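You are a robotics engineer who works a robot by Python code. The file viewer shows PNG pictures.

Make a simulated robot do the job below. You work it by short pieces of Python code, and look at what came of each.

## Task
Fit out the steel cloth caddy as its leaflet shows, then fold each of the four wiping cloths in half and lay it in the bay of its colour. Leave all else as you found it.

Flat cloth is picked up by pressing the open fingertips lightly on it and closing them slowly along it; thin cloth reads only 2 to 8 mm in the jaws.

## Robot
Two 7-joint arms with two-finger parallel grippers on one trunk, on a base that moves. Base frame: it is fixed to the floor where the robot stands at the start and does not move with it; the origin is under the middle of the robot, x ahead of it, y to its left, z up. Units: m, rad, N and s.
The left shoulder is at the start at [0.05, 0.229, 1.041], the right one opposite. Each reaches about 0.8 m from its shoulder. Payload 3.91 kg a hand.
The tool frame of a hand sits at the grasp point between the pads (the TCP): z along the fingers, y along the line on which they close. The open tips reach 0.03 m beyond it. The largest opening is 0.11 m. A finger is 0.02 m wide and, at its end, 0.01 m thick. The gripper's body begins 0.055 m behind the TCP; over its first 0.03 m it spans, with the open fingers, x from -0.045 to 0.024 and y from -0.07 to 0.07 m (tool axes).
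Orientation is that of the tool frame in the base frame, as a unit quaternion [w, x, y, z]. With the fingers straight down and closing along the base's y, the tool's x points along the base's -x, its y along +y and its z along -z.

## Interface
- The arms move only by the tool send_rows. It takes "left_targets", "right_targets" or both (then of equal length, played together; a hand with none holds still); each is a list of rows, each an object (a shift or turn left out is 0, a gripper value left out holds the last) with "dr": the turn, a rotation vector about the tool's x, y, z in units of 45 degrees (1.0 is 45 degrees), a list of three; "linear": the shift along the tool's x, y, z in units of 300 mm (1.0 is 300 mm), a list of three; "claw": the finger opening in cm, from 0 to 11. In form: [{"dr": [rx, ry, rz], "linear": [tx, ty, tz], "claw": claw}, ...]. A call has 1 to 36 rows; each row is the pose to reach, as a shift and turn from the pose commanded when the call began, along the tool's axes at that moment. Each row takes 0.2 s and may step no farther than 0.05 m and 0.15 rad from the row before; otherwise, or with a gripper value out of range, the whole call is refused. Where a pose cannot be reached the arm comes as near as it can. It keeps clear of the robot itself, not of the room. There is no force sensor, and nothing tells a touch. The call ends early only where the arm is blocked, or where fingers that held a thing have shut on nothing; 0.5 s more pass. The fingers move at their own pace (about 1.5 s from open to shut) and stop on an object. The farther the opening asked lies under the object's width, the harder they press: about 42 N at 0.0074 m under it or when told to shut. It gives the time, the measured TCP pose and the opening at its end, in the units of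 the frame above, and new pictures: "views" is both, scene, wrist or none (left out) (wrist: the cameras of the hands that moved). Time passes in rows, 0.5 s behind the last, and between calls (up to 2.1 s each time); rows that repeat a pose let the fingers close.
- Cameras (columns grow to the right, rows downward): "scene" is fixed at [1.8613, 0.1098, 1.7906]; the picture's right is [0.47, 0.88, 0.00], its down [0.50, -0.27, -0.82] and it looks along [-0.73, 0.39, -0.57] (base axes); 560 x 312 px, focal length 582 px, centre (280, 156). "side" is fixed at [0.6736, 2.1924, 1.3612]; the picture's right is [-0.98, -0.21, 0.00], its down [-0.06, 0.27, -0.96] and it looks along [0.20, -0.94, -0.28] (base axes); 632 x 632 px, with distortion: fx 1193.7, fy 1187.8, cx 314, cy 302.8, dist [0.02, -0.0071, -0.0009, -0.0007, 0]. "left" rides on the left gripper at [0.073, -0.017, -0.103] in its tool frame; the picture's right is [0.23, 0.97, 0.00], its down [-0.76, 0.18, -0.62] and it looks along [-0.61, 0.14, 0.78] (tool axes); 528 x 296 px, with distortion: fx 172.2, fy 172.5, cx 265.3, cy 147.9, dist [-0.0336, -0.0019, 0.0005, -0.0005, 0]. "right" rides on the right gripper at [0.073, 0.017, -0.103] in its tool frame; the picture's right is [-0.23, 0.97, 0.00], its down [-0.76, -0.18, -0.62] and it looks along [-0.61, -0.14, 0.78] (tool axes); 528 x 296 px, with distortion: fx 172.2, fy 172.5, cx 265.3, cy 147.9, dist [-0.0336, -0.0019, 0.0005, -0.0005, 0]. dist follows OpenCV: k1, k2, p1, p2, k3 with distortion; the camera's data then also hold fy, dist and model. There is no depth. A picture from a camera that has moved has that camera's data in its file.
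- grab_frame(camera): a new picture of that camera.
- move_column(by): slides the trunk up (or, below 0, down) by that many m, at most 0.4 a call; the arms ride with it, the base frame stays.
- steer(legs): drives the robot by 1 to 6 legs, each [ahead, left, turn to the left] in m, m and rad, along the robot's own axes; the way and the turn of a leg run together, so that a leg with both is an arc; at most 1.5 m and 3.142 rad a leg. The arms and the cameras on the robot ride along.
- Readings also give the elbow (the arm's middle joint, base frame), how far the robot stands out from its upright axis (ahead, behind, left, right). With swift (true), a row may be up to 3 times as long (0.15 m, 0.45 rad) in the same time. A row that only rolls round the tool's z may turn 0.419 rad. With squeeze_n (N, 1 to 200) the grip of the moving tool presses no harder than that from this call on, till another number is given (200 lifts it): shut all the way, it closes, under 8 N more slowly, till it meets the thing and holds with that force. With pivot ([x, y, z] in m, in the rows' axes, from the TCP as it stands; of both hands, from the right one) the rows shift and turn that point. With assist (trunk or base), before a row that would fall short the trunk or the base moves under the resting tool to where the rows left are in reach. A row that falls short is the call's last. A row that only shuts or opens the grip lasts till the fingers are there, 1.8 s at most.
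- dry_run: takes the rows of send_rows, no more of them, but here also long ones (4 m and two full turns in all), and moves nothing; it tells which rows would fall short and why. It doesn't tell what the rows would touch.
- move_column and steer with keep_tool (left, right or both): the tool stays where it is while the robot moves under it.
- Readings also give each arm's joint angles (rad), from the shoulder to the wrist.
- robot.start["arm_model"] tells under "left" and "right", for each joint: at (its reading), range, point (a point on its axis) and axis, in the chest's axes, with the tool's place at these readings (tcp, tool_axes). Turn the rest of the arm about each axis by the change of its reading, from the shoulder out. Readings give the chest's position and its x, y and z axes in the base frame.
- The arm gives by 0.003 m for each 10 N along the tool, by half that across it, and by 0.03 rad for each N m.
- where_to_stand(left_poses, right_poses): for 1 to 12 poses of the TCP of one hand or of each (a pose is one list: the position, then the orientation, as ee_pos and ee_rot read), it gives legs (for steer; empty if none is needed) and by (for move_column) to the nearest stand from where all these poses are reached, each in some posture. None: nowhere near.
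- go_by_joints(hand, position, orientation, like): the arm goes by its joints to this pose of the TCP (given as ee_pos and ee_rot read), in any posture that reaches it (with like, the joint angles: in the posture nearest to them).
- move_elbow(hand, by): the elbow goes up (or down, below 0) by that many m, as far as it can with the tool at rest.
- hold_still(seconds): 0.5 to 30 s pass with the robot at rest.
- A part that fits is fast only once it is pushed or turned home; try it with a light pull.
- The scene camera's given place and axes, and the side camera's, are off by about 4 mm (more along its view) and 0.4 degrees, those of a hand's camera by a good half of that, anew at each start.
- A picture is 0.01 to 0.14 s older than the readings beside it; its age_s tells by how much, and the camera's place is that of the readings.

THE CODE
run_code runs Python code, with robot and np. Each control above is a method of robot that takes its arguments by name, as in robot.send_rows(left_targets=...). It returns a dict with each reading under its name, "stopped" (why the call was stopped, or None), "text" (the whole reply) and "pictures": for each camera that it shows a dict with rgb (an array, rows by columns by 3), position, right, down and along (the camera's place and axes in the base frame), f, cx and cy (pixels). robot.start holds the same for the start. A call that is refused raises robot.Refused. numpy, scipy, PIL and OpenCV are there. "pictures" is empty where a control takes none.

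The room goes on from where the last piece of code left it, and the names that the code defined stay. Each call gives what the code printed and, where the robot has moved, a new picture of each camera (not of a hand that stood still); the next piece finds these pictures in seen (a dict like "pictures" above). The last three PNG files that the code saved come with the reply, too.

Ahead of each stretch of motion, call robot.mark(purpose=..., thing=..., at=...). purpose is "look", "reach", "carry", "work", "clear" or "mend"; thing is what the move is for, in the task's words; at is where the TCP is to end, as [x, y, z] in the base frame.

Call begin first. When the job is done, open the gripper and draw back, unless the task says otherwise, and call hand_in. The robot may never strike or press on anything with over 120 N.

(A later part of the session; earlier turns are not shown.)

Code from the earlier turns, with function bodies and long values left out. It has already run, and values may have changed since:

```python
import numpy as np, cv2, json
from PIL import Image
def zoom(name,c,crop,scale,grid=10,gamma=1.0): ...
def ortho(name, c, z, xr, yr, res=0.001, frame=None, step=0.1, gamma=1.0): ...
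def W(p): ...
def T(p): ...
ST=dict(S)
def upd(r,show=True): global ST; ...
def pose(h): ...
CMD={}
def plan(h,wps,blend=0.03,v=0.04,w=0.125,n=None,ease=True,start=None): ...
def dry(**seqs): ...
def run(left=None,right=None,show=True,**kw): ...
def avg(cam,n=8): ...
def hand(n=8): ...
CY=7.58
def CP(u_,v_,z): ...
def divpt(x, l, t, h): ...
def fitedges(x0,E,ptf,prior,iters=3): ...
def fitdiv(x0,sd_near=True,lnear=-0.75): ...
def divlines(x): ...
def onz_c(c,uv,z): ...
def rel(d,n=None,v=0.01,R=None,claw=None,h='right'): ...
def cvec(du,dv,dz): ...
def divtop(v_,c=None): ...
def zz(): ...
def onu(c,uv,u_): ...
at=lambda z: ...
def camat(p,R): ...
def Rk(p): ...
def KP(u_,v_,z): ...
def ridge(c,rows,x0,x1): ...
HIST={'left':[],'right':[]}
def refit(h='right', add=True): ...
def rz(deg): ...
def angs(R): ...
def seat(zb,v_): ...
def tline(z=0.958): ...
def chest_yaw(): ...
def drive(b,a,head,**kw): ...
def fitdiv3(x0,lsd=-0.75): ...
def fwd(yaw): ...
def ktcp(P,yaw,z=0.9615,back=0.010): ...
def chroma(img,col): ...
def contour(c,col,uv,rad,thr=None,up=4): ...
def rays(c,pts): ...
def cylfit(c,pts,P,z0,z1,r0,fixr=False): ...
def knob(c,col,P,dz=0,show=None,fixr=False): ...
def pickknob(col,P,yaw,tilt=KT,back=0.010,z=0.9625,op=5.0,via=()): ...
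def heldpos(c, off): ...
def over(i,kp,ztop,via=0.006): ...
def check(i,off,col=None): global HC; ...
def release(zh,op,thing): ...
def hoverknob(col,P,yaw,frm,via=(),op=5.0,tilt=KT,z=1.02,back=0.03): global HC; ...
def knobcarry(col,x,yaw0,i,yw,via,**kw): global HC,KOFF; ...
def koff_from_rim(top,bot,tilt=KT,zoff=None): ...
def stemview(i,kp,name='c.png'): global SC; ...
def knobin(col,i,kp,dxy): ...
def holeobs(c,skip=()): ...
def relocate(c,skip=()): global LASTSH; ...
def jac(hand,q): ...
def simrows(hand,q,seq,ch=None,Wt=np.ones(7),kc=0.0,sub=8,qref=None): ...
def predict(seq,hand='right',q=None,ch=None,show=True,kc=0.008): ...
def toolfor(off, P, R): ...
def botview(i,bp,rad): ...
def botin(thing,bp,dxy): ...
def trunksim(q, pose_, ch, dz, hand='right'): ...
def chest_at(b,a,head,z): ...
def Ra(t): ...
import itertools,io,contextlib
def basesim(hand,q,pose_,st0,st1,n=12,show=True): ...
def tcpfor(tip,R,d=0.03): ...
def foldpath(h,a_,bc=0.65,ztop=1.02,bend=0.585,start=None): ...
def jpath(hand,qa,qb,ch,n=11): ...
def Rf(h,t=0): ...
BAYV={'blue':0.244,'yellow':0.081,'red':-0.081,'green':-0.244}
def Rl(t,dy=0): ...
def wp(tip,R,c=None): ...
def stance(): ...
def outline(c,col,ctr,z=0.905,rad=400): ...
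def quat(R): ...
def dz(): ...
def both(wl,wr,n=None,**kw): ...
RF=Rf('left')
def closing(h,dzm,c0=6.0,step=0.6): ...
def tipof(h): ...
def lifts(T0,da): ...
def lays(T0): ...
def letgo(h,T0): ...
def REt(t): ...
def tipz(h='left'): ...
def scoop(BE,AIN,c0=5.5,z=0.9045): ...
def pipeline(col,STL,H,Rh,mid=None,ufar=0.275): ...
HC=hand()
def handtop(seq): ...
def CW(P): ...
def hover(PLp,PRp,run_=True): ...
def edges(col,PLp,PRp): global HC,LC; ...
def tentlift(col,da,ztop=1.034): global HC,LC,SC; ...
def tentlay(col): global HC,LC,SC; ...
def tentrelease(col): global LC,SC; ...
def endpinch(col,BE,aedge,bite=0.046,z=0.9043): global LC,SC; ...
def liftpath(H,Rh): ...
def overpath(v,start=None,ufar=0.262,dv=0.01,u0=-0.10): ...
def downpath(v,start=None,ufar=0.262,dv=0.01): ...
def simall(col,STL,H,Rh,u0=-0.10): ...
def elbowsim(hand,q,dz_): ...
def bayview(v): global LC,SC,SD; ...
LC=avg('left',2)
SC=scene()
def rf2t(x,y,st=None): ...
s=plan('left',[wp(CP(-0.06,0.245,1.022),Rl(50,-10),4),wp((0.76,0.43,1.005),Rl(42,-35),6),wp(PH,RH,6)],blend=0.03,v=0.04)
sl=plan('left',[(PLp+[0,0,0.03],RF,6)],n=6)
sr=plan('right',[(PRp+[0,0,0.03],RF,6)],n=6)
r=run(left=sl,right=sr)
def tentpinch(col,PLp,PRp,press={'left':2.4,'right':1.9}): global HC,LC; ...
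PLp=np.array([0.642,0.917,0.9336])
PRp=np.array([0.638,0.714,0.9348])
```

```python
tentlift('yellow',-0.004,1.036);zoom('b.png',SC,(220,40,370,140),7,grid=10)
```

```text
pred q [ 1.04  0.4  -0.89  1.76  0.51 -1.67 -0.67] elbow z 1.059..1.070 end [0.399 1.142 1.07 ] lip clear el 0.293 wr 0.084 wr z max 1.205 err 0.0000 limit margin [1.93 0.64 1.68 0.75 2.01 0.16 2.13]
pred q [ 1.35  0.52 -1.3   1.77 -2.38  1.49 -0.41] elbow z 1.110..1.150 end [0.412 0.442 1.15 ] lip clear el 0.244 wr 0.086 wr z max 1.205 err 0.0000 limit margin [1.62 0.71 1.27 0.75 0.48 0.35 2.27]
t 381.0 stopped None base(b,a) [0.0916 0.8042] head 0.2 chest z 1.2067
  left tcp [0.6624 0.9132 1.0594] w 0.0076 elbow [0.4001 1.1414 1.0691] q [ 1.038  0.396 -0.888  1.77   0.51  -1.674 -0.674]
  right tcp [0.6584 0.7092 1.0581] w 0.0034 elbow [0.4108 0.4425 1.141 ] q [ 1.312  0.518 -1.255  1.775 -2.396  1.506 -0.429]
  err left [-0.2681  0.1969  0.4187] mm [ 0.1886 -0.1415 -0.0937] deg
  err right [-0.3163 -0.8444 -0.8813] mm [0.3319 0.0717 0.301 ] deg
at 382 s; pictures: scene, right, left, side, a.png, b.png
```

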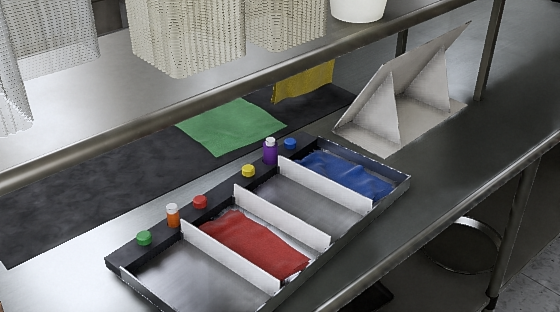

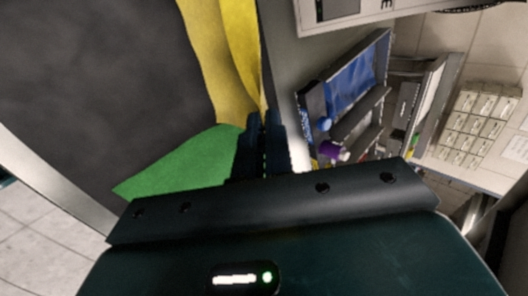

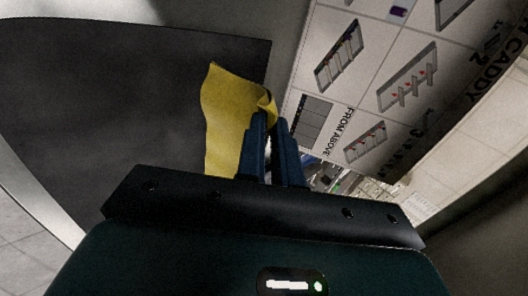

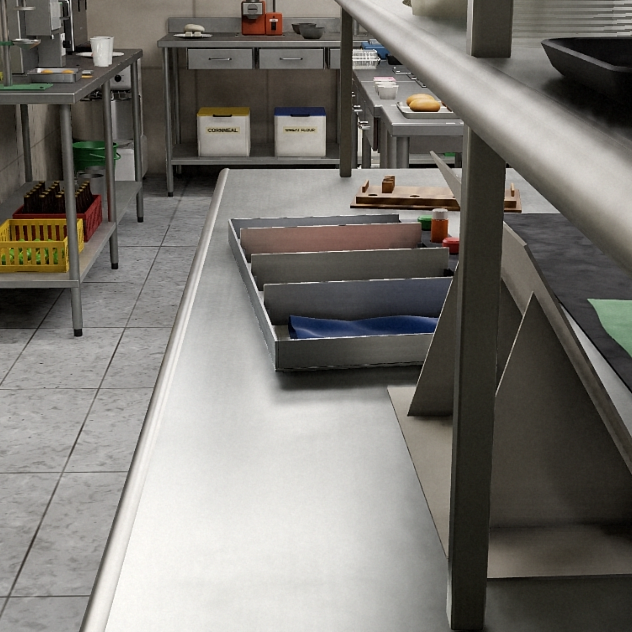

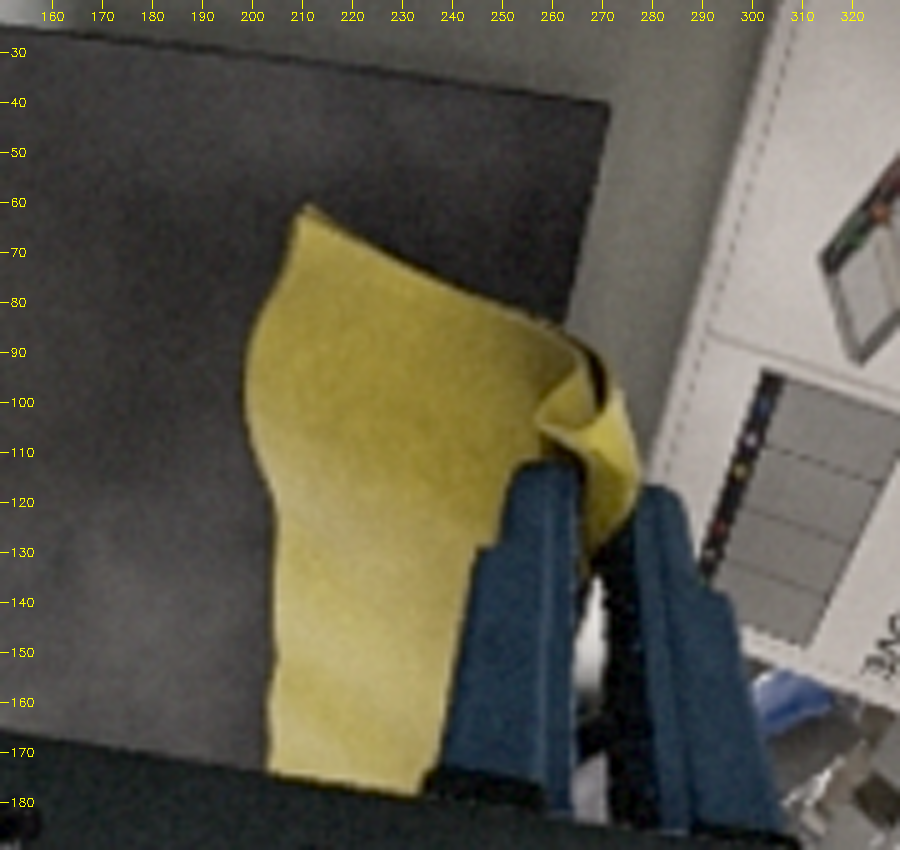

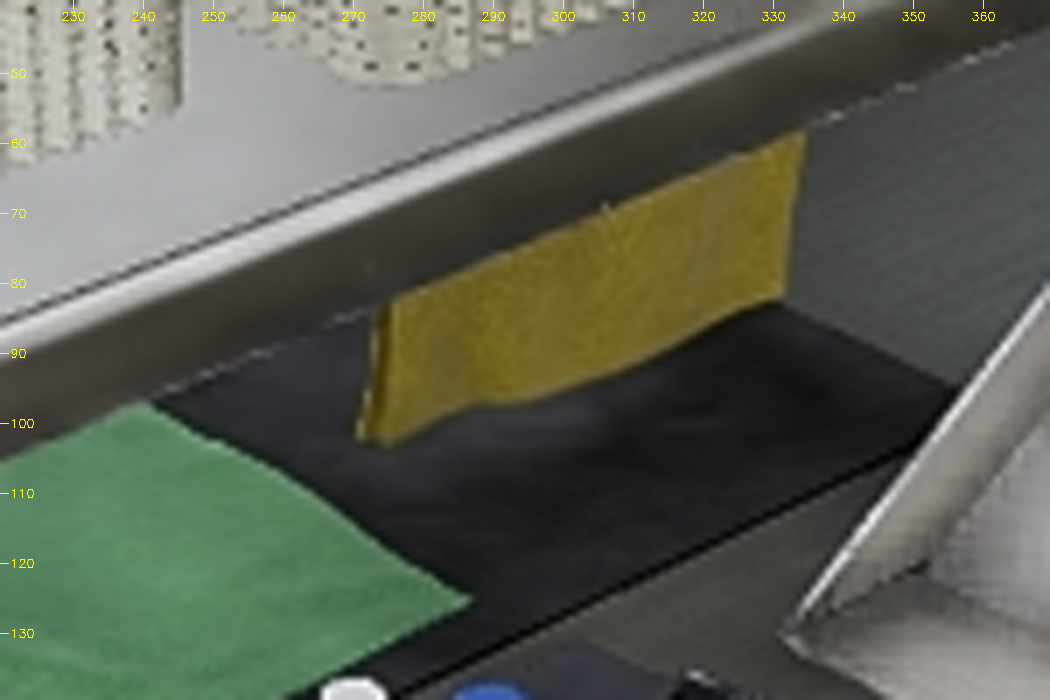

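```python
tentlay('yellow');zoom('c.png',LC,(170,20,380,190),4,grid=10,gamma=0.7)
if min(ST['left_gripper_width'],ST['right_gripper_width'])>0.001: tentrelease('yellow')
```

```text
pred q [ 0.66  0.57 -1.09  2.16  0.14 -1.6  -0.4 ] elbow z 0.999..1.065 end [0.316 1.189 0.999] lip clear el 0.300 wr 0.118 wr z max 1.197 err 0.0000 limit margin [1.62 0.81 1.47 0.35 2.37 0.34 2.34]
pred q [ 1.03  0.63 -1.5   2.16 -2.85  1.54 -0.07] elbow z 1.074..1.139 end [0.366 0.412 1.074] lip clear el 0.251 wr 0.121 wr z max 1.197 err 0.0000 limit margin [1.66 0.92 1.07 0.35 0.01 0.46 2.6 ]
{'left': 12, 'right': 12} every row is in reach
t 385.3 stopped None base(b,a) [0.0916 0.8042] head 0.2 chest z 1.2068
  left tcp [0.5427 0.914  0.9402] w 0.0076 elbow [0.3142 1.1897 0.9979] q [ 0.654  0.569 -1.082  2.162  0.134 -1.593 -0.41 ]
  right tcp [0.5385 0.7087 0.9396] w 0.0034 elbow [0.3631 0.4107 1.0701] q [ 1.014  0.635 -1.478  2.162 -2.857  1.543 -0.091]
  err left [-0.0738  0.9625 -0.0132] mm [ 0.2248 -0.0839 -0.2743] deg
  err right [-0.3008 -1.2696 -0.6132] mm [ 0.0126 -0.0279  0.2376] deg
pred q [ 1.19  0.4  -1.1   1.47  1.2  -1.8  -2.2 ] elbow z 0.999..1.105 end [0.416 1.142 1.105] lip clear el 0.261 wr 0.075 wr z max 1.178 err 0.0000 limit margin [1.62 0.8  1.47 0.24 1.67 0.21 0.8 ]
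pred q [ 1.24  0.62 -1.18  1.84 -1.94  1.75 -0.47] elbow z 1.074..1.129 end [0.392 0.414 1.129] lip clear el 0.271 wr 0.119 wr z max 1.202 err 0.0000 limit margin [1.72 1.02 1.1  0.25 0.03 0.25 2.53]
t 389.4 stopped None base(b,a) [0.0916 0.8042] head 0.2 chest z 1.2068
  left tcp [0.6051 0.9127 0.9847] w 0.056 elbow [0.416  1.1419 1.106 ] q [ 1.187  0.403 -1.098  1.47   1.194 -1.803 -2.208]
  right tcp [0.5641 0.6693 1.0139] w 0.0596 elbow [0.3906 0.4131 1.1269] q [ 1.23   0.62  -1.162  1.843 -1.95   1.756 -0.475]
  err left [ 0.0906  0.6311 -0.2817] mm [ 0.1516 -0.0188 -0.2015] deg
  err right [-0.6931 -0.7196 -0.6442] mm [ 0.1104 -0.1432  0.1626] deg
at 389 s; pictures: scene, right, left, side, c.png, a.png, b.png
```

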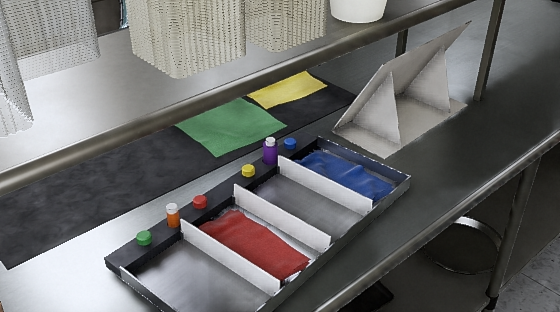

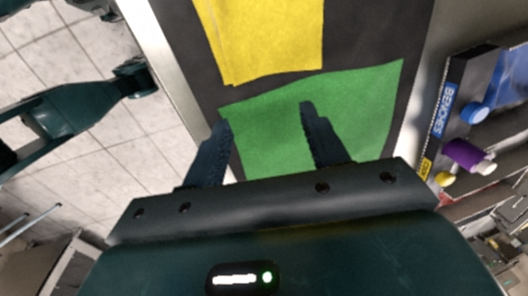

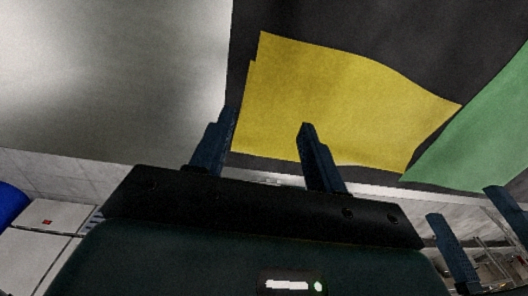

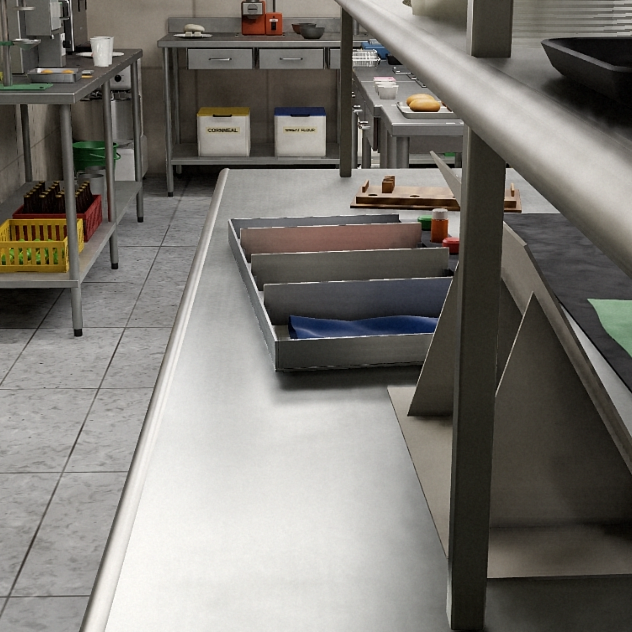

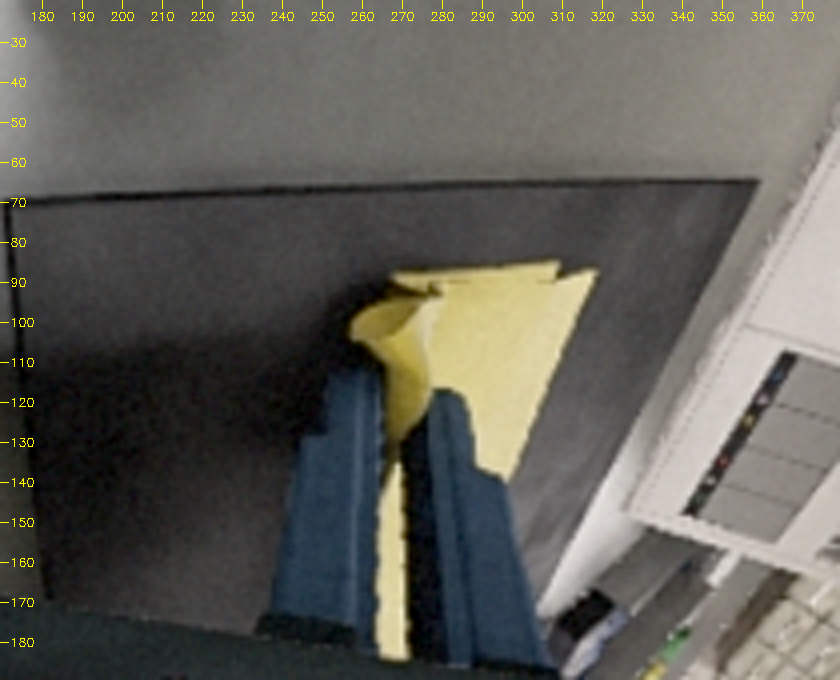

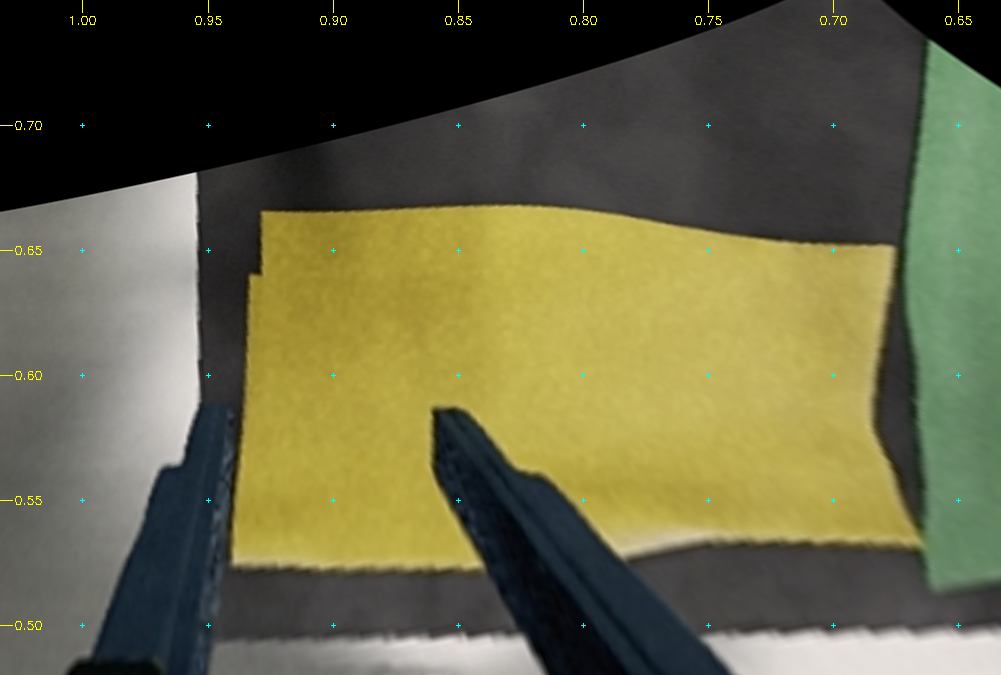

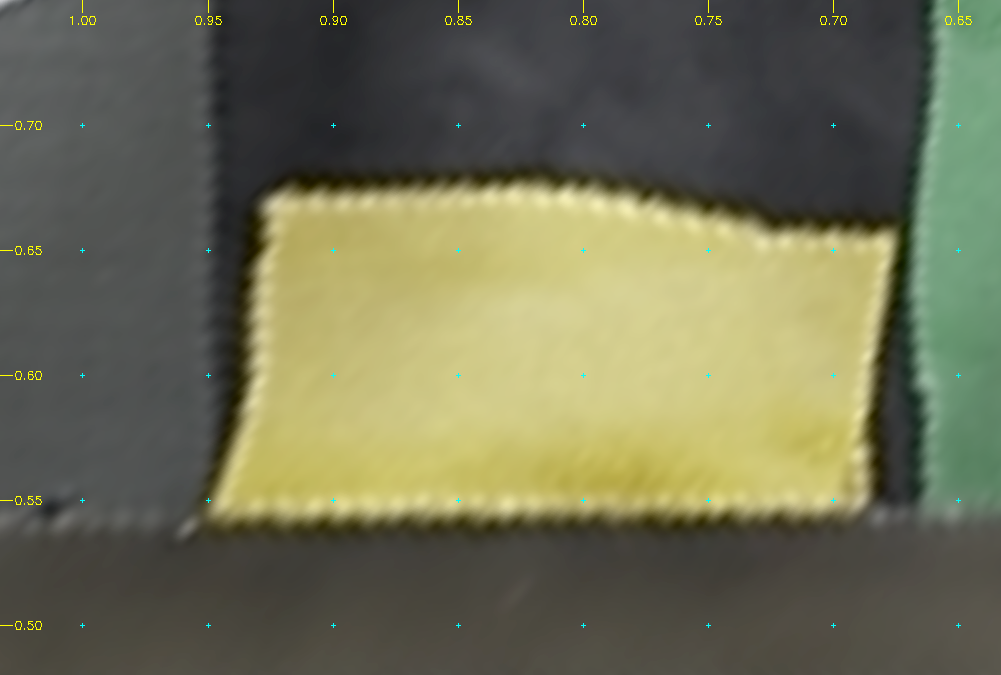

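```python
HC=hand();zoom('a.png',HC,(170,0,340,120),6,grid=10,gamma=1.3)
ortho('b.png',HC,0.909,(0.48,0.72),(0.62,0.82),0.0003,frame=W,step=0.05,gamma=1.3)
zoom('c.png',LC,(300,80,480,200),6,grid=10)
```

```text
at 389 s; pictures: a.png, b.png, c.png
```

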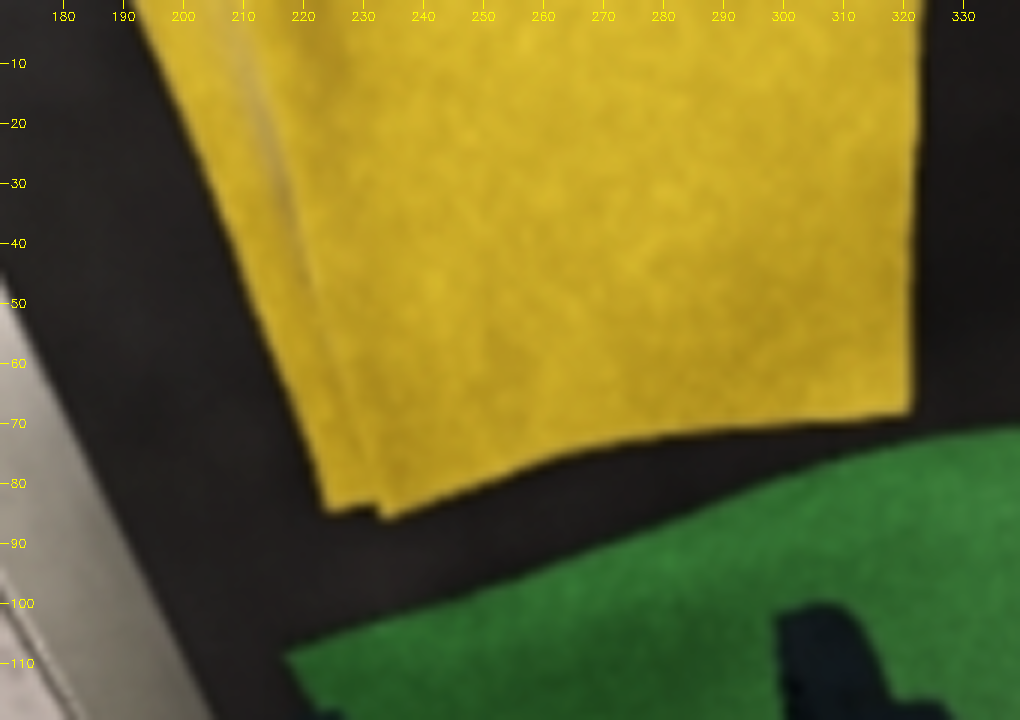

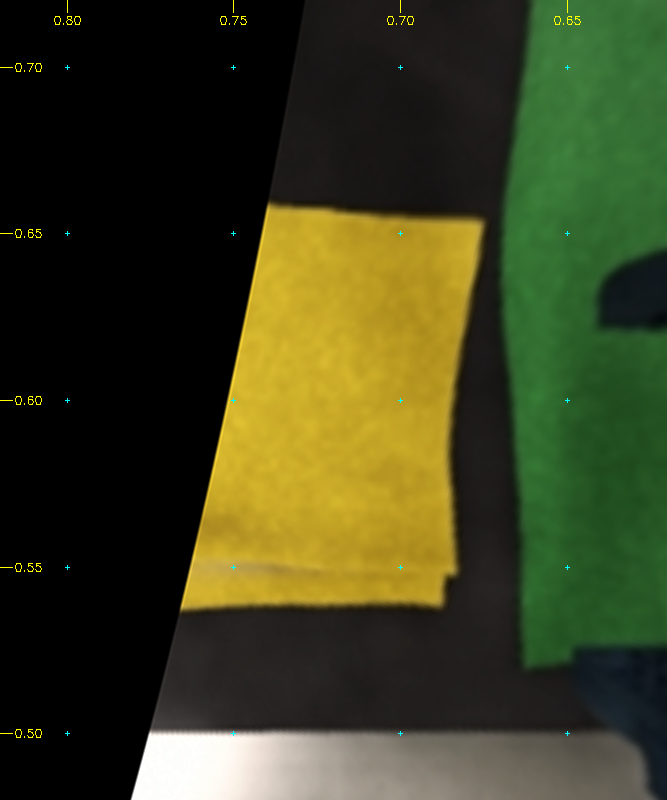

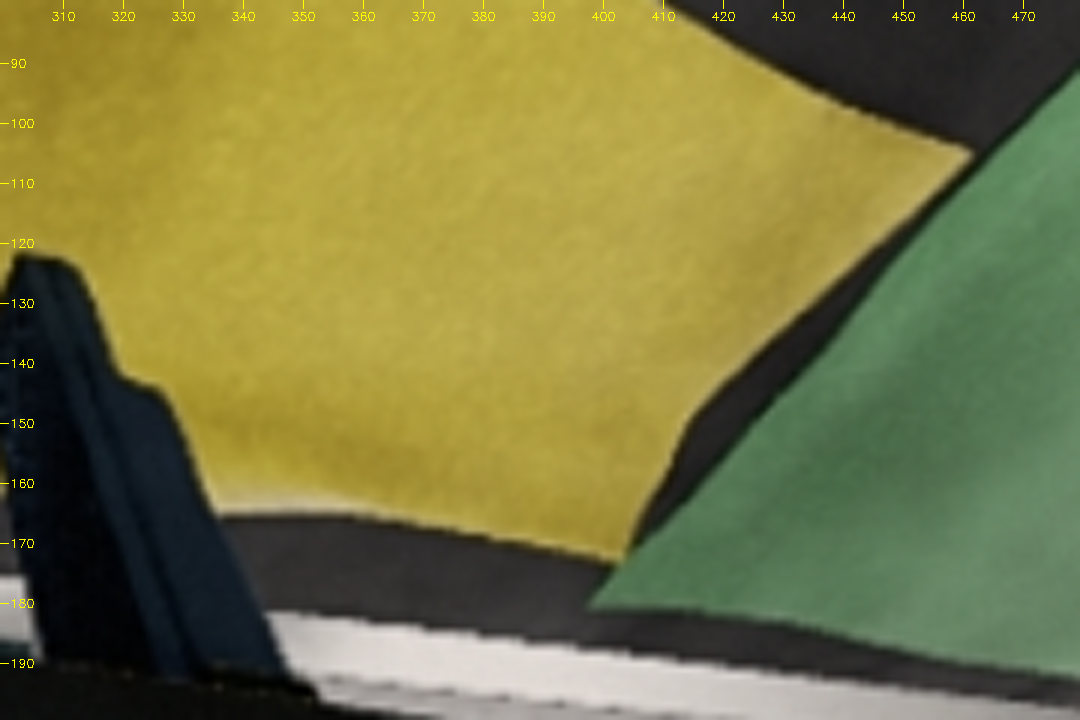

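```python
endpinch('yellow',0.59,0.9345);zoom('b.png',SC,(220,40,370,140),7,grid=10)
```

```text
touch 1.3 [0.5901 0.9153 0.9056]
t 392.9 stopped None base(b,a) [0.0916 0.8042] head 0.2 chest z 1.2068
  left tcp [0.5902 0.894  0.936 ] w 0.0039 elbow [0.4044 1.1416 1.077 ] q [ 1.082  0.403 -1.121  1.504  1.145 -1.691 -2.18 ]
  right tcp [0.564  0.6691 1.0139] w 0.0596 elbow [0.3906 0.4131 1.1269] q [ 1.23   0.621 -1.162  1.843 -1.95   1.756 -0.475]
  err left [0.1951 0.8893 1.4142] mm [ 0.2282 -0.3698 -0.0718] deg
{'right': np.float64(0.0), 'left': np.float64(1.4)} [0.5904 0.8915 0.9061]
at 393 s; pictures: scene, left, side, a.png, b.png
```

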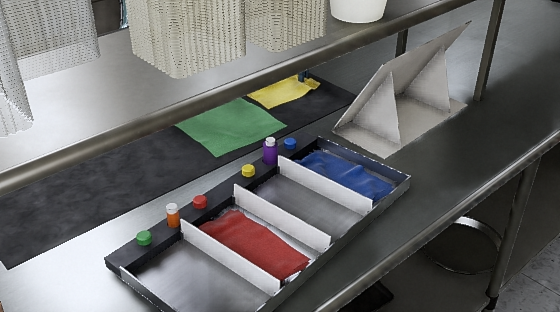

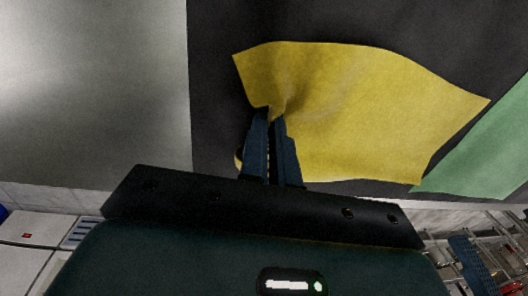

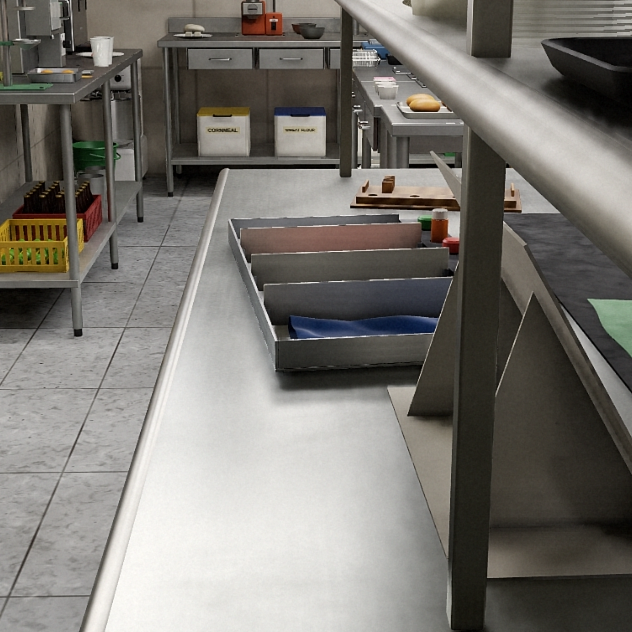

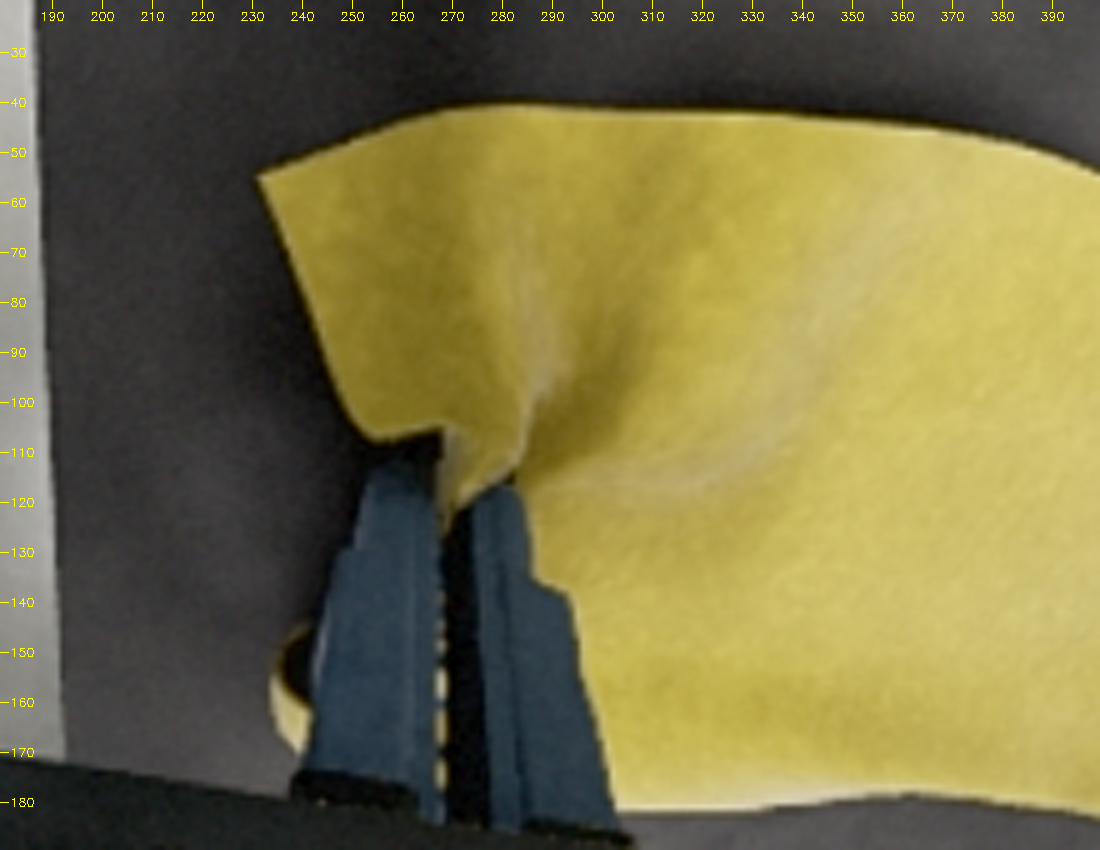

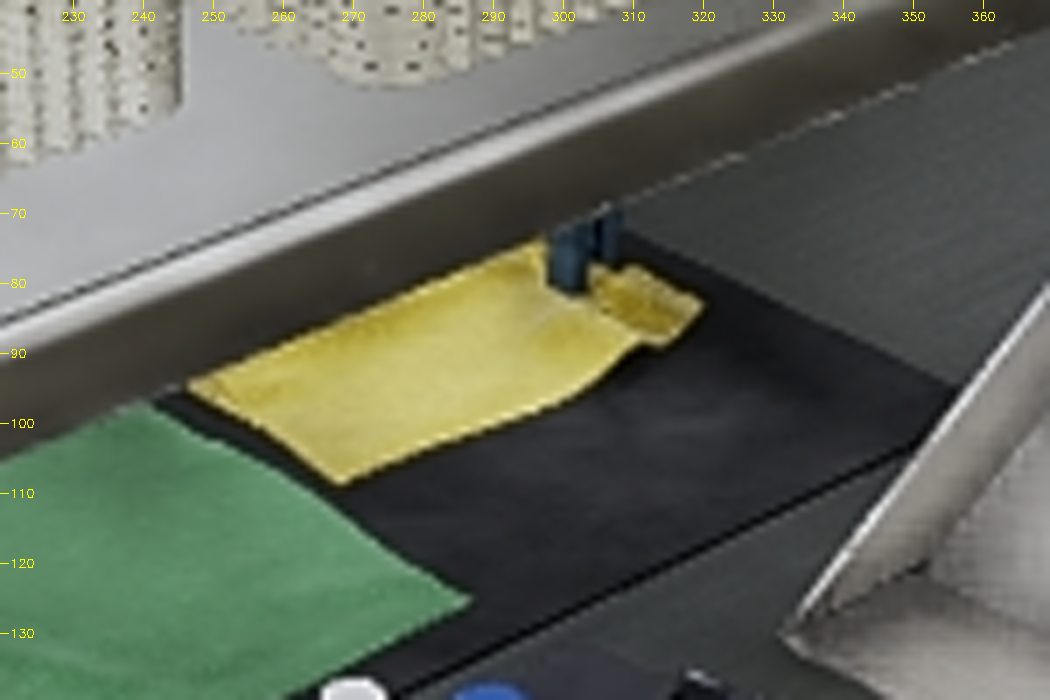

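```python
def tautpath(v,dv,ufar,start=None,dy=0):
    k=ufar-0.283
    a=[wp(CP(0.268+k,v+dv,1.128),Rl(83,dy),0),wp(CP(0.245+k,v+dv,1.108),Rl(78,dy),0),wp(CP(0.215+k*0.8,v+dv*0.85,1.086),Rl(70,dy*0.7),0),wp(CP(0.172+k*0.6,v+dv*0.65,1.05),Rl(58,dy*0.5),0)]
    b=[wp(CP(0.13+k*0.3,v+dv*0.4,1.017),Rl(44),0),wp(CP(0.098,v+dv*0.2,0.982),Rl(28),0),wp(CP(0.078,v+0.002,0.948),Rl(15),0),wp(CP(0.073,v+0.002,0.93),Rl(8),0)]
    sa=plan('left',a,v=0.02,w=0.1,blend=0.008,start=start);sb=plan('left',b,v=0.016,w=0.1,blend=0.008,start=sa[-1]);return sa,sb,a+b
def overpath(v,start=None,ufar=0.283,dv=0.025,u0=-0.10,pre=()):
    return plan('left',list(pre)+[wp(CP(u0,v-0.005,1.168),Rl(92,-14),0),wp(CP(-0.01,v+0.004,1.19),Rl(95,-3),0),wp(CP(0.06,v+0.01,1.185),Rl(94),0),wp(CP(0.17,v+0.018,1.158),Rl(88),0),wp(CP(ufar,v+dv,1.152),Rl(86),0)],v=0.025,blend=0.03,start=start)
def ride(p,R,st0,st1):
    c0,c1=chest_at(*st0),chest_at(*st1);E=c1[1]@c0[1].T;return E@(p-c0[0])+c1[0],E@R
def simride(col,STL,xy,yaw,eup=0,ufar=0.283):
    v=BAYV[col];T0=tipof('left');H=np.r_[rf2t(*xy),1.158]
    s1=plan('left',[wp(T0+[0,-0.02,0.07],Rl(20,-92),0),wp(T0+[0.02,-0.05,0.19],Rl(55,-62),0),wp(H,Rl(86,yaw-CY),0)],v=0.03,blend=0.03);Q=predict(s1,'left')
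    q=Q[-1] if not eup else elbowsim('left',Q[-1],eup)
    p,R=ride(s1[-1][0],s1[-1][1],stance(),STL);ch2=chest_at(*STL);print(' hand at L',T(p+0.03*R[:,2]).round(3))
    s2=overpath(v,(p,R,0),ufar=ufar);Q=predict(s2,'left',q=q,ch=ch2)
    sa,sb,_=tautpath(v,0.025,ufar,s2[-1]);Q=predict(sa+sb,'left',q=Q[-1],ch=ch2)
    s4=plan('left',[wp(CP(0.08,v,0.96),Rl(12),0),wp(CP(0.19,v,0.915),Rl(40),0)],start=sb[-1]);Q=predict(s4,'left',q=Q[-1],ch=ch2);print(' shelf',handtop(s1),handtop(s2),handtop(sa))
    return s1
for STL,xy,yaw,eup in(((0.18,0.43,-58,1.207),(0.62,0.15),15,0),((0.18,0.43,-58,1.207),(0.62,0.15),15,0.04),((0.18,0.45,-62,1.207),(0.62,0.15),15,0.04)):
    s1=simride('yellow',STL,xy,yaw,eup);print()
```

```text
pred q [ 0.81  0.3  -0.76  1.91 -0.47 -1.43 -0.64] elbow z 1.009..1.080 end [0.368 1.115 1.009] lip clear el 0.288 wr 0.088 wr z max 1.220 err 0.0000 limit margin [1.74 0.7  1.48 0.4  1.57 0.33 0.84]
 hand at L [ 0.636 -0.016  1.158]
pred q [ 0.78  1.1  -0.21  0.86 -0.27 -0.66 -0.45] elbow z 0.998..1.117 end [0.694 0.556 1.117] lip clear el 0.091 wr 0.043 wr z max 1.173 err 0.0079 limit margin [0.56 0.73 1.81 0.   2.35 0.3  2.35]
pred q [ 0.68  1.06 -0.17  0.96  0.81 -1.67 -0.89] elbow z 1.098..1.116 end [0.688 0.555 1.099] lip clear el 0.094 wr 0.144 wr z max 1.177 err 0.0000 limit margin [1.26 1.33 2.37 0.86 2.05 0.34 2.11]
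pred q [ 0.68  1.01 -0.26  0.82  0.47 -1.06 -0.81] elbow z 1.087..1.103 end [0.685 0.543 1.087] lip clear el 0.105 wr 0.202 wr z max 1.164 err 0.0000 limit margin [1.61 1.41 2.3  0.78 2.06 0.34 2.13]
 shelf 0.049 0.018 0.032

pred q [ 0.81  0.3  -0.76  1.91 -0.47 -1.43 -0.64] elbow z 1.009..1.080 end [0.368 1.115 1.009] lip clear el 0.288 wr 0.088 wr z max 1.220 err 0.0000 limit margin [1.74 0.7  1.48 0.4  1.57 0.33 0.84]
 hand at L [ 0.636 -0.016  1.158]
pred q [ 1.91  1.25 -2.31  0.86  0.17 -0.68  0.3 ] elbow z 1.045..1.233 end [0.704 0.57  1.232] lip clear el -0.024 wr 0.043 wr z max 1.173 err 0.0078 limit margin [0.65 0.73 0.09 0.   2.46 0.2  2.54]
pred q [ 1.7   1.29 -2.    0.96  1.67 -1.25 -0.75] elbow z 1.212..1.230 end [0.704 0.575 1.212] lip clear el -0.022 wr 0.144 wr z max 1.177 err 0.0000 limit margin [0.97 1.08 0.27 0.86 1.19 0.76 2.25]
pred q [ 1.5   1.19 -2.02  0.82  1.25 -0.74 -0.46] elbow z 1.189..1.216 end [0.708 0.547 1.189] lip clear el -0.008 wr 0.202 wr z max 1.164 err 0.0000 limit margin [1.23 1.26 0.55 0.78 1.27 0.75 2.29]
 shelf 0.049 0.018 0.032

pred q [ 0.81  0.3  -0.76  1.91 -0.47 -1.43 -0.64] elbow z 1.009..1.080 end [0.368 1.115 1.009] lip clear el 0.288 wr 0.088 wr z max 1.220 err 0.0000 limit margin [1.74 0.7  1.48 0.4  1.57 0.33 0.84]
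 hand at L [ 0.604 -0.027  1.158]
pred q [ 2.06  1.32 -2.47  0.9   0.18 -0.71  0.31] elbow z 1.044..1.235 end [0.708 0.577 1.235] lip clear el -0.026 wr 0.043 wr z max 1.173 err 0.0114 limit margin [0.51 0.61 0.01 0.   2.45 0.14 2.53]
pred q [ 1.82  1.35 -2.15  1.    1.7  -1.23 -0.73] elbow z 1.206..1.233 end [0.709 0.58  1.217] lip clear el -0.024 wr 0.144 wr z max 1.177 err 0.0000 limit margin [0.81 1.   0.11 0.9  1.17 0.78 2.28]
pred q [ 1.59  1.25 -2.17  0.85  1.28 -0.72 -0.41] elbow z 1.199..1.220 end [0.714 0.549 1.199] lip clear el -0.011 wr 0.202 wr z max 1.164 err 0.0000 limit margin [1.1  1.19 0.39 0.82 1.25 0.76 2.31]
 shelf 0.049 0.018 0.032
at 393 s; pictures: none, as the robot has not moved
```

```python
def overpath2(v,start=None,ufar=0.283,dv=0.025):
    return plan('left',[wp(CP(-0.125,v-0.17,1.168),Rl(90,-24),0),wp(CP(-0.03,v-0.03,1.19),Rl(95,-8),0),wp(CP(0.06,v+0.008,1.187),Rl(94),0),wp(CP(0.17,v+0.018,1.158),Rl(88),0),wp(CP(ufar,v+dv,1.152),Rl(86),0)],v=0.028,blend=0.03,start=start)
def simride(col,STL,xy,yaw,eup=0,ufar=0.283):
    v=BAYV[col];T0=tipof('left');H=np.r_[rf2t(*xy),1.158]
    s1=plan('left',[wp(T0+[0,-0.02,0.07],Rl(20,-92),0),wp(T0+[0.02,-0.05,0.19],Rl(55,-62),0),wp(H,Rl(86,yaw-CY),0)],v=0.03,blend=0.03);Q=predict(s1,'left')
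    q=Q[-1] if not eup else elbowsim('left',Q[-1],eup)
    p,R=ride(s1[-1][0],s1[-1][1],stance(),STL);ch2=chest_at(*STL);print(' hand at L',T(p+0.03*R[:,2]).round(3))
    s2=overpath2(v,(p,R,0),ufar=ufar);Q=predict(s2,'left',q=q,ch=ch2)
    sa,sb,_=tautpath(v,0.025,ufar,s2[-1]);Q=predict(sa+sb,'left',q=Q[-1],ch=ch2)
    s4=plan('left',[wp(CP(0.08,v,0.96),Rl(12),0),wp(CP(0.19,v,0.915),Rl(40),0)],start=sb[-1]);Q=predict(s4,'left',q=Q[-1],ch=ch2);print(' shelf',handtop(s1),handtop(s2),handtop(sa),len(s2))
    return s1
for STL,xy,yaw,eup in(((0.18,0.43,-58,1.207),(0.64,0.15),15,0),((0.18,0.43,-58,1.207),(0.64,0.15),15,0.02),((0.175,0.42,-55,1.207),(0.66,0.15),15,0.0)):
    s1=simride('yellow',STL,xy,yaw,eup);print()
```

```text
pred q [ 0.83  0.28 -0.75  1.83 -0.47 -1.38 -0.64] elbow z 1.012..1.080 end [0.374 1.108 1.013] lip clear el 0.288 wr 0.088 wr z max 1.220 err 0.0000 limit margin [1.75 0.68 1.48 0.44 1.57 0.33 0.84]
 hand at L [ 0.646 -0.033  1.158]
pred q [ 0.77  1.08 -0.16  0.86 -0.29 -0.65 -0.48] elbow z 1.004..1.113 end [0.694 0.552 1.113] lip clear el 0.095 wr 0.042 wr z max 1.173 err 0.0000 limit margin [0.83 0.71 1.83 0.23 2.37 0.44 2.36]
pred q [ 0.68  1.03 -0.11  0.96  0.76 -1.69 -0.91] elbow z 1.092..1.110 end [0.687 0.55  1.094] lip clear el 0.099 wr 0.144 wr z max 1.177 err 0.0000 limit margin [1.26 1.38 2.42 0.86 2.1  0.32 2.09]
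pred q [ 0.67  0.99 -0.21  0.82  0.43 -1.07 -0.83] elbow z 1.082..1.098 end [0.683 0.541 1.082] lip clear el 0.110 wr 0.202 wr z max 1.164 err 0.0000 limit margin [1.6  1.39 2.36 0.78 2.11 0.32 2.11]
 shelf 0.036 0.014 0.032 29

pred q [ 0.83  0.28 -0.75  1.83 -0.47 -1.38 -0.64] elbow z 1.012..1.080 end [0.374 1.108 1.013] lip clear el 0.288 wr 0.088 wr z max 1.220 err 0.0000 limit margin [1.75 0.68 1.48 0.44 1.57 0.33 0.84]
 hand at L [ 0.646 -0.033  1.158]
pred q [ 0.79  1.12 -0.28  0.86 -0.24 -0.66 -0.4 ] elbow z 1.028..1.153 end [0.695 0.56  1.123] lip clear el 0.059 wr 0.042 wr z max 1.173 err 0.0009 limit margin [0.66 0.78 1.73 0.23 2.43 0.36 2.46]
pred q [ 0.7   1.09 -0.24  0.96  0.88 -1.64 -0.87] elbow z 1.106..1.135 end [0.69  0.56  1.106] lip clear el 0.075 wr 0.144 wr z max 1.177 err 0.0000 limit margin [1.28 1.26 2.29 0.86 1.98 0.37 2.13]
pred q [ 0.69  1.03 -0.34  0.82  0.51 -1.05 -0.78] elbow z 1.092..1.111 end [0.687 0.547 1.092] lip clear el 0.097 wr 0.202 wr z max 1.164 err 0.0000 limit margin [1.63 1.43 2.23 0.78 2.   0.36 2.15]
 shelf 0.036 0.014 0.032 29

pred q [ 0.85  0.25 -0.73  1.75 -0.46 -1.32 -0.63] elbow z 1.016..1.080 end [0.38  1.101 1.018] lip clear el 0.288 wr 0.088 wr z max 1.220 err 0.0000 limit margin [1.77 0.65 1.48 0.47 1.57 0.33 0.84]
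 hand at L [ 0.676 -0.035  1.158]
pred q [ 0.91  1.   -0.21  0.77 -0.34 -0.6  -0.51] elbow z 1.004..1.116 end [0.687 0.537 1.116] lip clear el 0.092 wr 0.042 wr z max 1.173 err 0.0000 limit margin [0.96 0.68 1.85 0.27 2.38 0.48 2.36]
pred q [ 0.8   0.95 -0.15  0.88  0.68 -1.68 -0.97] elbow z 1.088..1.111 end [0.68  0.536 1.094] lip clear el 0.097 wr 0.144 wr z max 1.177 err 0.0000 limit margin [1.43 1.35 2.36 0.78 2.18 0.32 2.03]
pred q [ 0.79  0.91 -0.25  0.72  0.38 -1.04 -0.89] elbow z 1.085..1.098 end [0.677 0.525 1.085] lip clear el 0.111 wr 0.202 wr z max 1.164 err 0.0000 limit margin [1.72 1.31 2.31 0.68 2.2  0.32 2.05]
 shelf 0.026 0.014 0.032 29
at 393 s; pictures: none, as the robot has not moved
```

```python
STL=(0.18,0.43,-58,1.207);v=BAYV['yellow']
with contextlib.redirect_stdout(io.StringIO()): s1=simride('yellow',STL,(0.64,0.15),15,0)
robot.mark(purpose='carry',thing='yellow wiping cloth',at=W(tcpfor(CP(0.07,v,0.924),Rl(8))).tolist())
r=run(left=s1);refit('left')
LC=avg('left',2);zoom('a.png',LC,(0,0,330,190),3,grid=20,gamma=0.8)
```

```text
t 397.5 stopped None base(b,a) [0.0916 0.8042] head 0.2 chest z 1.2068
  left tcp [0.7018 0.9481 1.1605] w 0.0034 elbow [0.3716 1.1029 1.0079] q [ 0.808  0.258 -0.719  1.834 -0.48  -1.365 -0.668]
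  right tcp [0.5641 0.669  1.0136] w 0.0596 elbow [0.3904 0.4133 1.126 ] q [ 1.23   0.621 -1.162  1.843 -1.95   1.756 -0.475]
  err left [-0.3948 -0.2238  0.4073] mm [ 0.2845  0.0228 -0.1539] deg
at 398 s; pictures: scene, left, side, a.png
```

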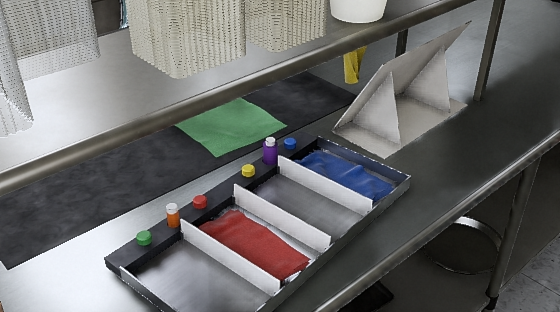

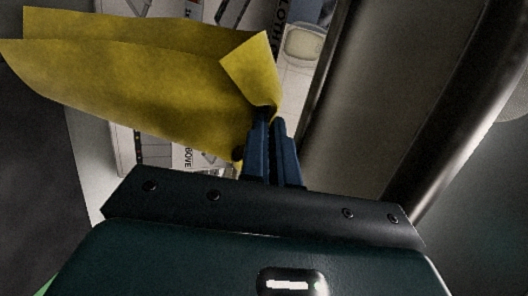

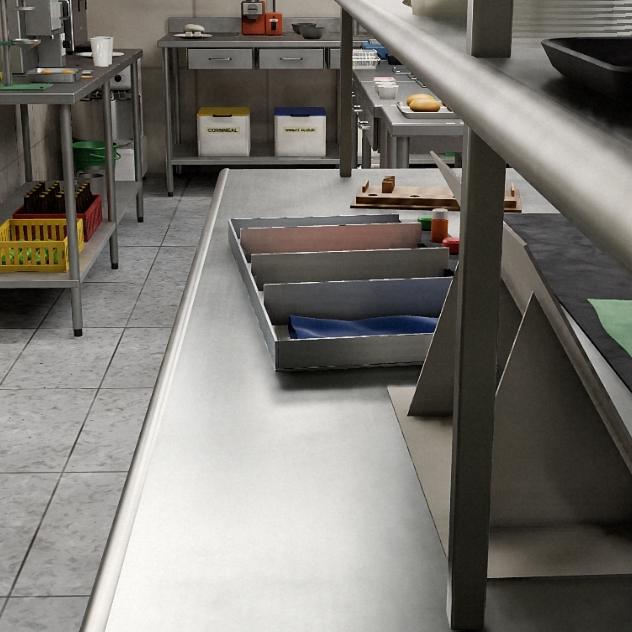

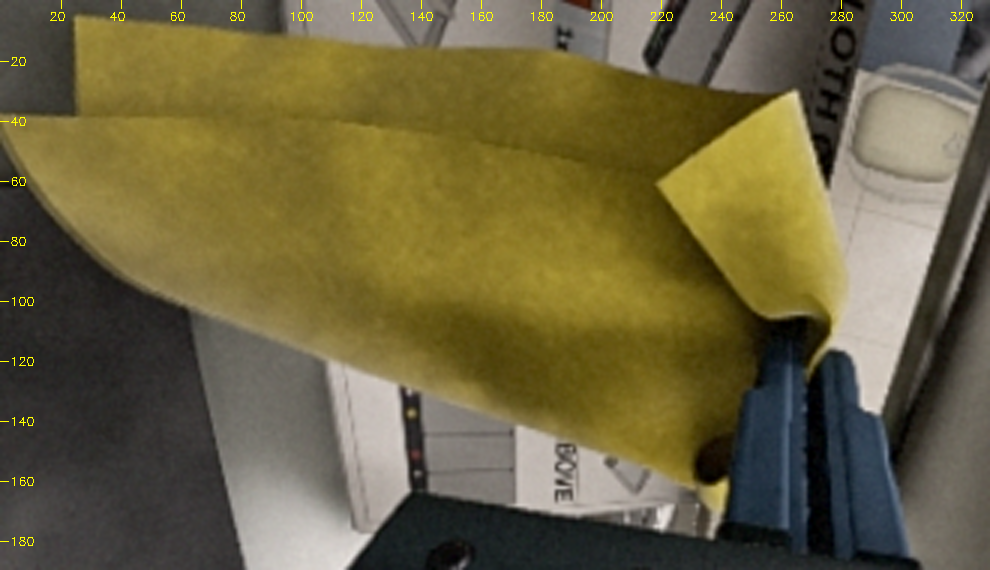

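```python
def legs_for(sts):
    cur=stance()[:3];out=[]
    for b,a,h in sts:
        d=np.array([b-cur[0],a-cur[1]]);h0=np.radians(cur[2]);th=np.radians(h-cur[2])
        d=np.array([[np.cos(h0),np.sin(h0)],[-np.sin(h0),np.cos(h0)]])@d
        if abs(th)>1e-3: d=np.linalg.solve(np.array([[np.sin(th),-(1-np.cos(th))],[1-np.cos(th),np.sin(th)]])/th,d)
        out.append([float(d[0]),float(d[1]),float(th)]);cur=(b,a,h)
    return out
def trace(legs,xy,n=4):
    b,a,h=stance()[:3];h=np.radians(h)
    for L in legs:
        for i in range(n*10):
            hm=h+L[2]/(n*20);b+=(L[0]*np.cos(hm)-L[1]*np.sin(hm))/(n*10);a+=(L[0]*np.sin(hm)+L[1]*np.cos(hm))/(n*10);h+=L[2]/(n*10)
            if i%10==9: print('  base %.3f %.3f %.0f'%(b,a,np.degrees(h)),'hand',rf2t(*xy,(b,a,np.degrees(h),0)).round(3))
def drive2(sts):
    p0,y0=chest_yaw();r=robot.steer(legs=legs_for(sts));upd(r);p1,y1=chest_yaw()
    E=rz(np.degrees(y1-y0));f=lambda p:E@(p-p0)+p1
    for h in list(CMD): CMD[h]=(f(CMD[h][0]),E@CMD[h][1]);HIST[h]=[(f(a_),E@b_,f(c_),E@d_) for a_,b_,c_,d_ in HIST[h]]
    return r
sts=[(0.12,0.62,-29),STL[:3]];trace(legs_for(sts),(0.64,0.15))
r=drive2(sts);print(r.get('cut short'));refit('left')
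s2=overpath2(v);Q=predict(s2,'left');print(handtop(s2));dry(left=s2)
```

```text
base 0.107 0.760 -7 hand [0.761 0.829]
  base 0.118 0.714 -14 hand [0.775 0.7  ]
  base 0.122 0.667 -22 hand [0.772 0.57 ]
  base 0.120 0.620 -29 hand [0.752 0.441]
  base 0.144 0.576 -36 hand [0.749 0.318]
  base 0.162 0.529 -43 hand [0.73  0.197]
  base 0.174 0.480 -51 hand [0.695 0.079]
  base 0.180 0.430 -58 hand [ 0.646 -0.033]
t 407.0 stopped None base(b,a) [0.1802 0.4269] head -57.2 chest z 1.2068
  left tcp [ 0.627  -0.0087  1.1603] w 0.0034 elbow [0.5798 0.3531 1.0081] q [ 0.806  0.258 -0.719  1.836 -0.478 -1.363 -0.667]
  right tcp [ 0.3177 -0.0427  1.0137] w 0.0596 elbow [ 0.0085 -0.0338  1.126 ] q [ 1.23   0.621 -1.162  1.843 -1.95   1.756 -0.475]
None
pred q [ 0.78  1.05 -0.12  0.86 -0.31 -0.65 -0.51] elbow z 0.997..1.109 end [0.693 0.55  1.109] lip clear el 0.099 wr 0.042 wr z max 1.173 err 0.0000 limit margin [0.89 0.68 1.86 0.24 2.35 0.46 2.33]
0.014
{'left': 29} every row is in reach
at 407 s; pictures: scene, right, left, side
```

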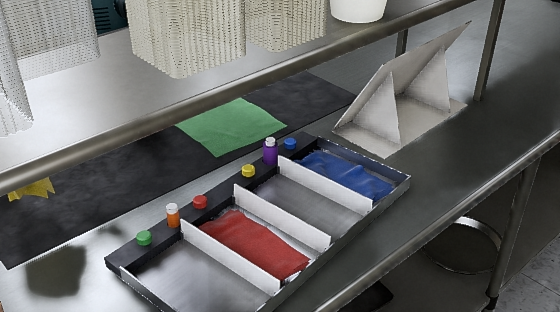

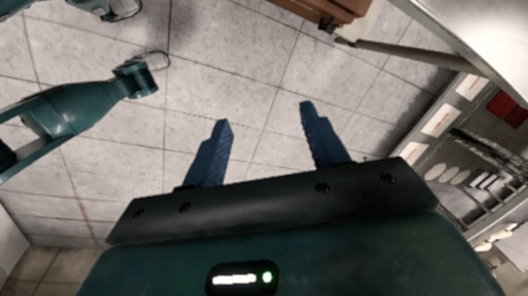

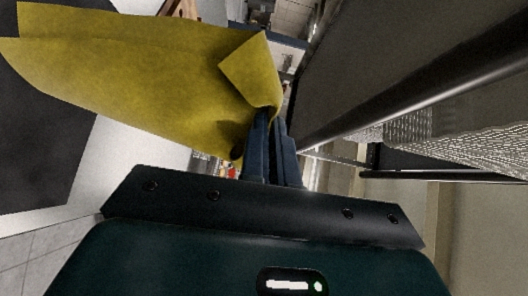

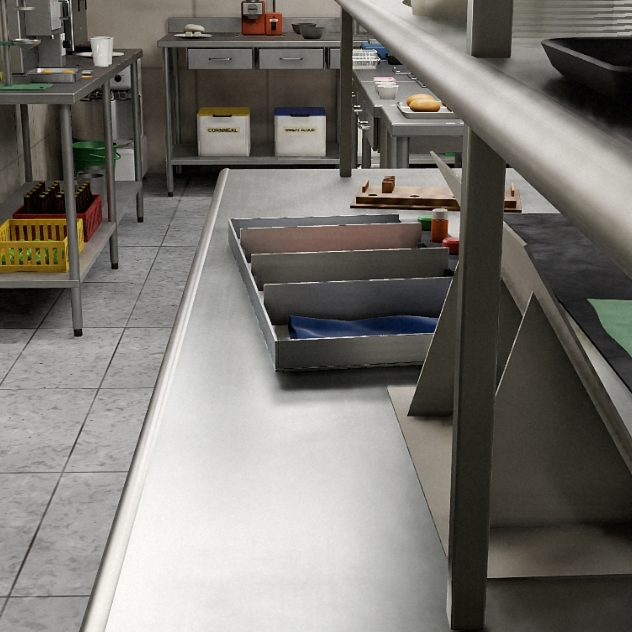

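```python
import inspect
print(len(s2), v)
run(left=s2); refit('left')
print(pose('left'))
```

```text
29 0.081
t 414.2 stopped None base(b,a) [0.1802 0.4269] head -57.2 chest z 1.2066
  left tcp [1.1559 0.4593 1.1564] w 0.0034 elbow [0.694  0.5451 1.1091] q [ 0.798  1.037 -0.113  0.845 -0.323 -0.634 -0.522]
  right tcp [ 0.3175 -0.0429  1.0137] w 0.0596 elbow [ 0.0085 -0.0338  1.126 ] q [ 1.23   0.621 -1.162  1.843 -1.95   1.756 -0.475]
  err left [ 2.1713 -2.1726  2.3073] mm [-0.1048 -0.3764 -0.2133] deg
(array([1.0192, 0.7129, 1.1564]), array([[-0.3526,  0.0585,  0.934 ],
       [ 0.9358,  0.0249,  0.3517],
       [-0.0027,  0.998 , -0.0635]]))
at 414 s; pictures: scene, left, side
```

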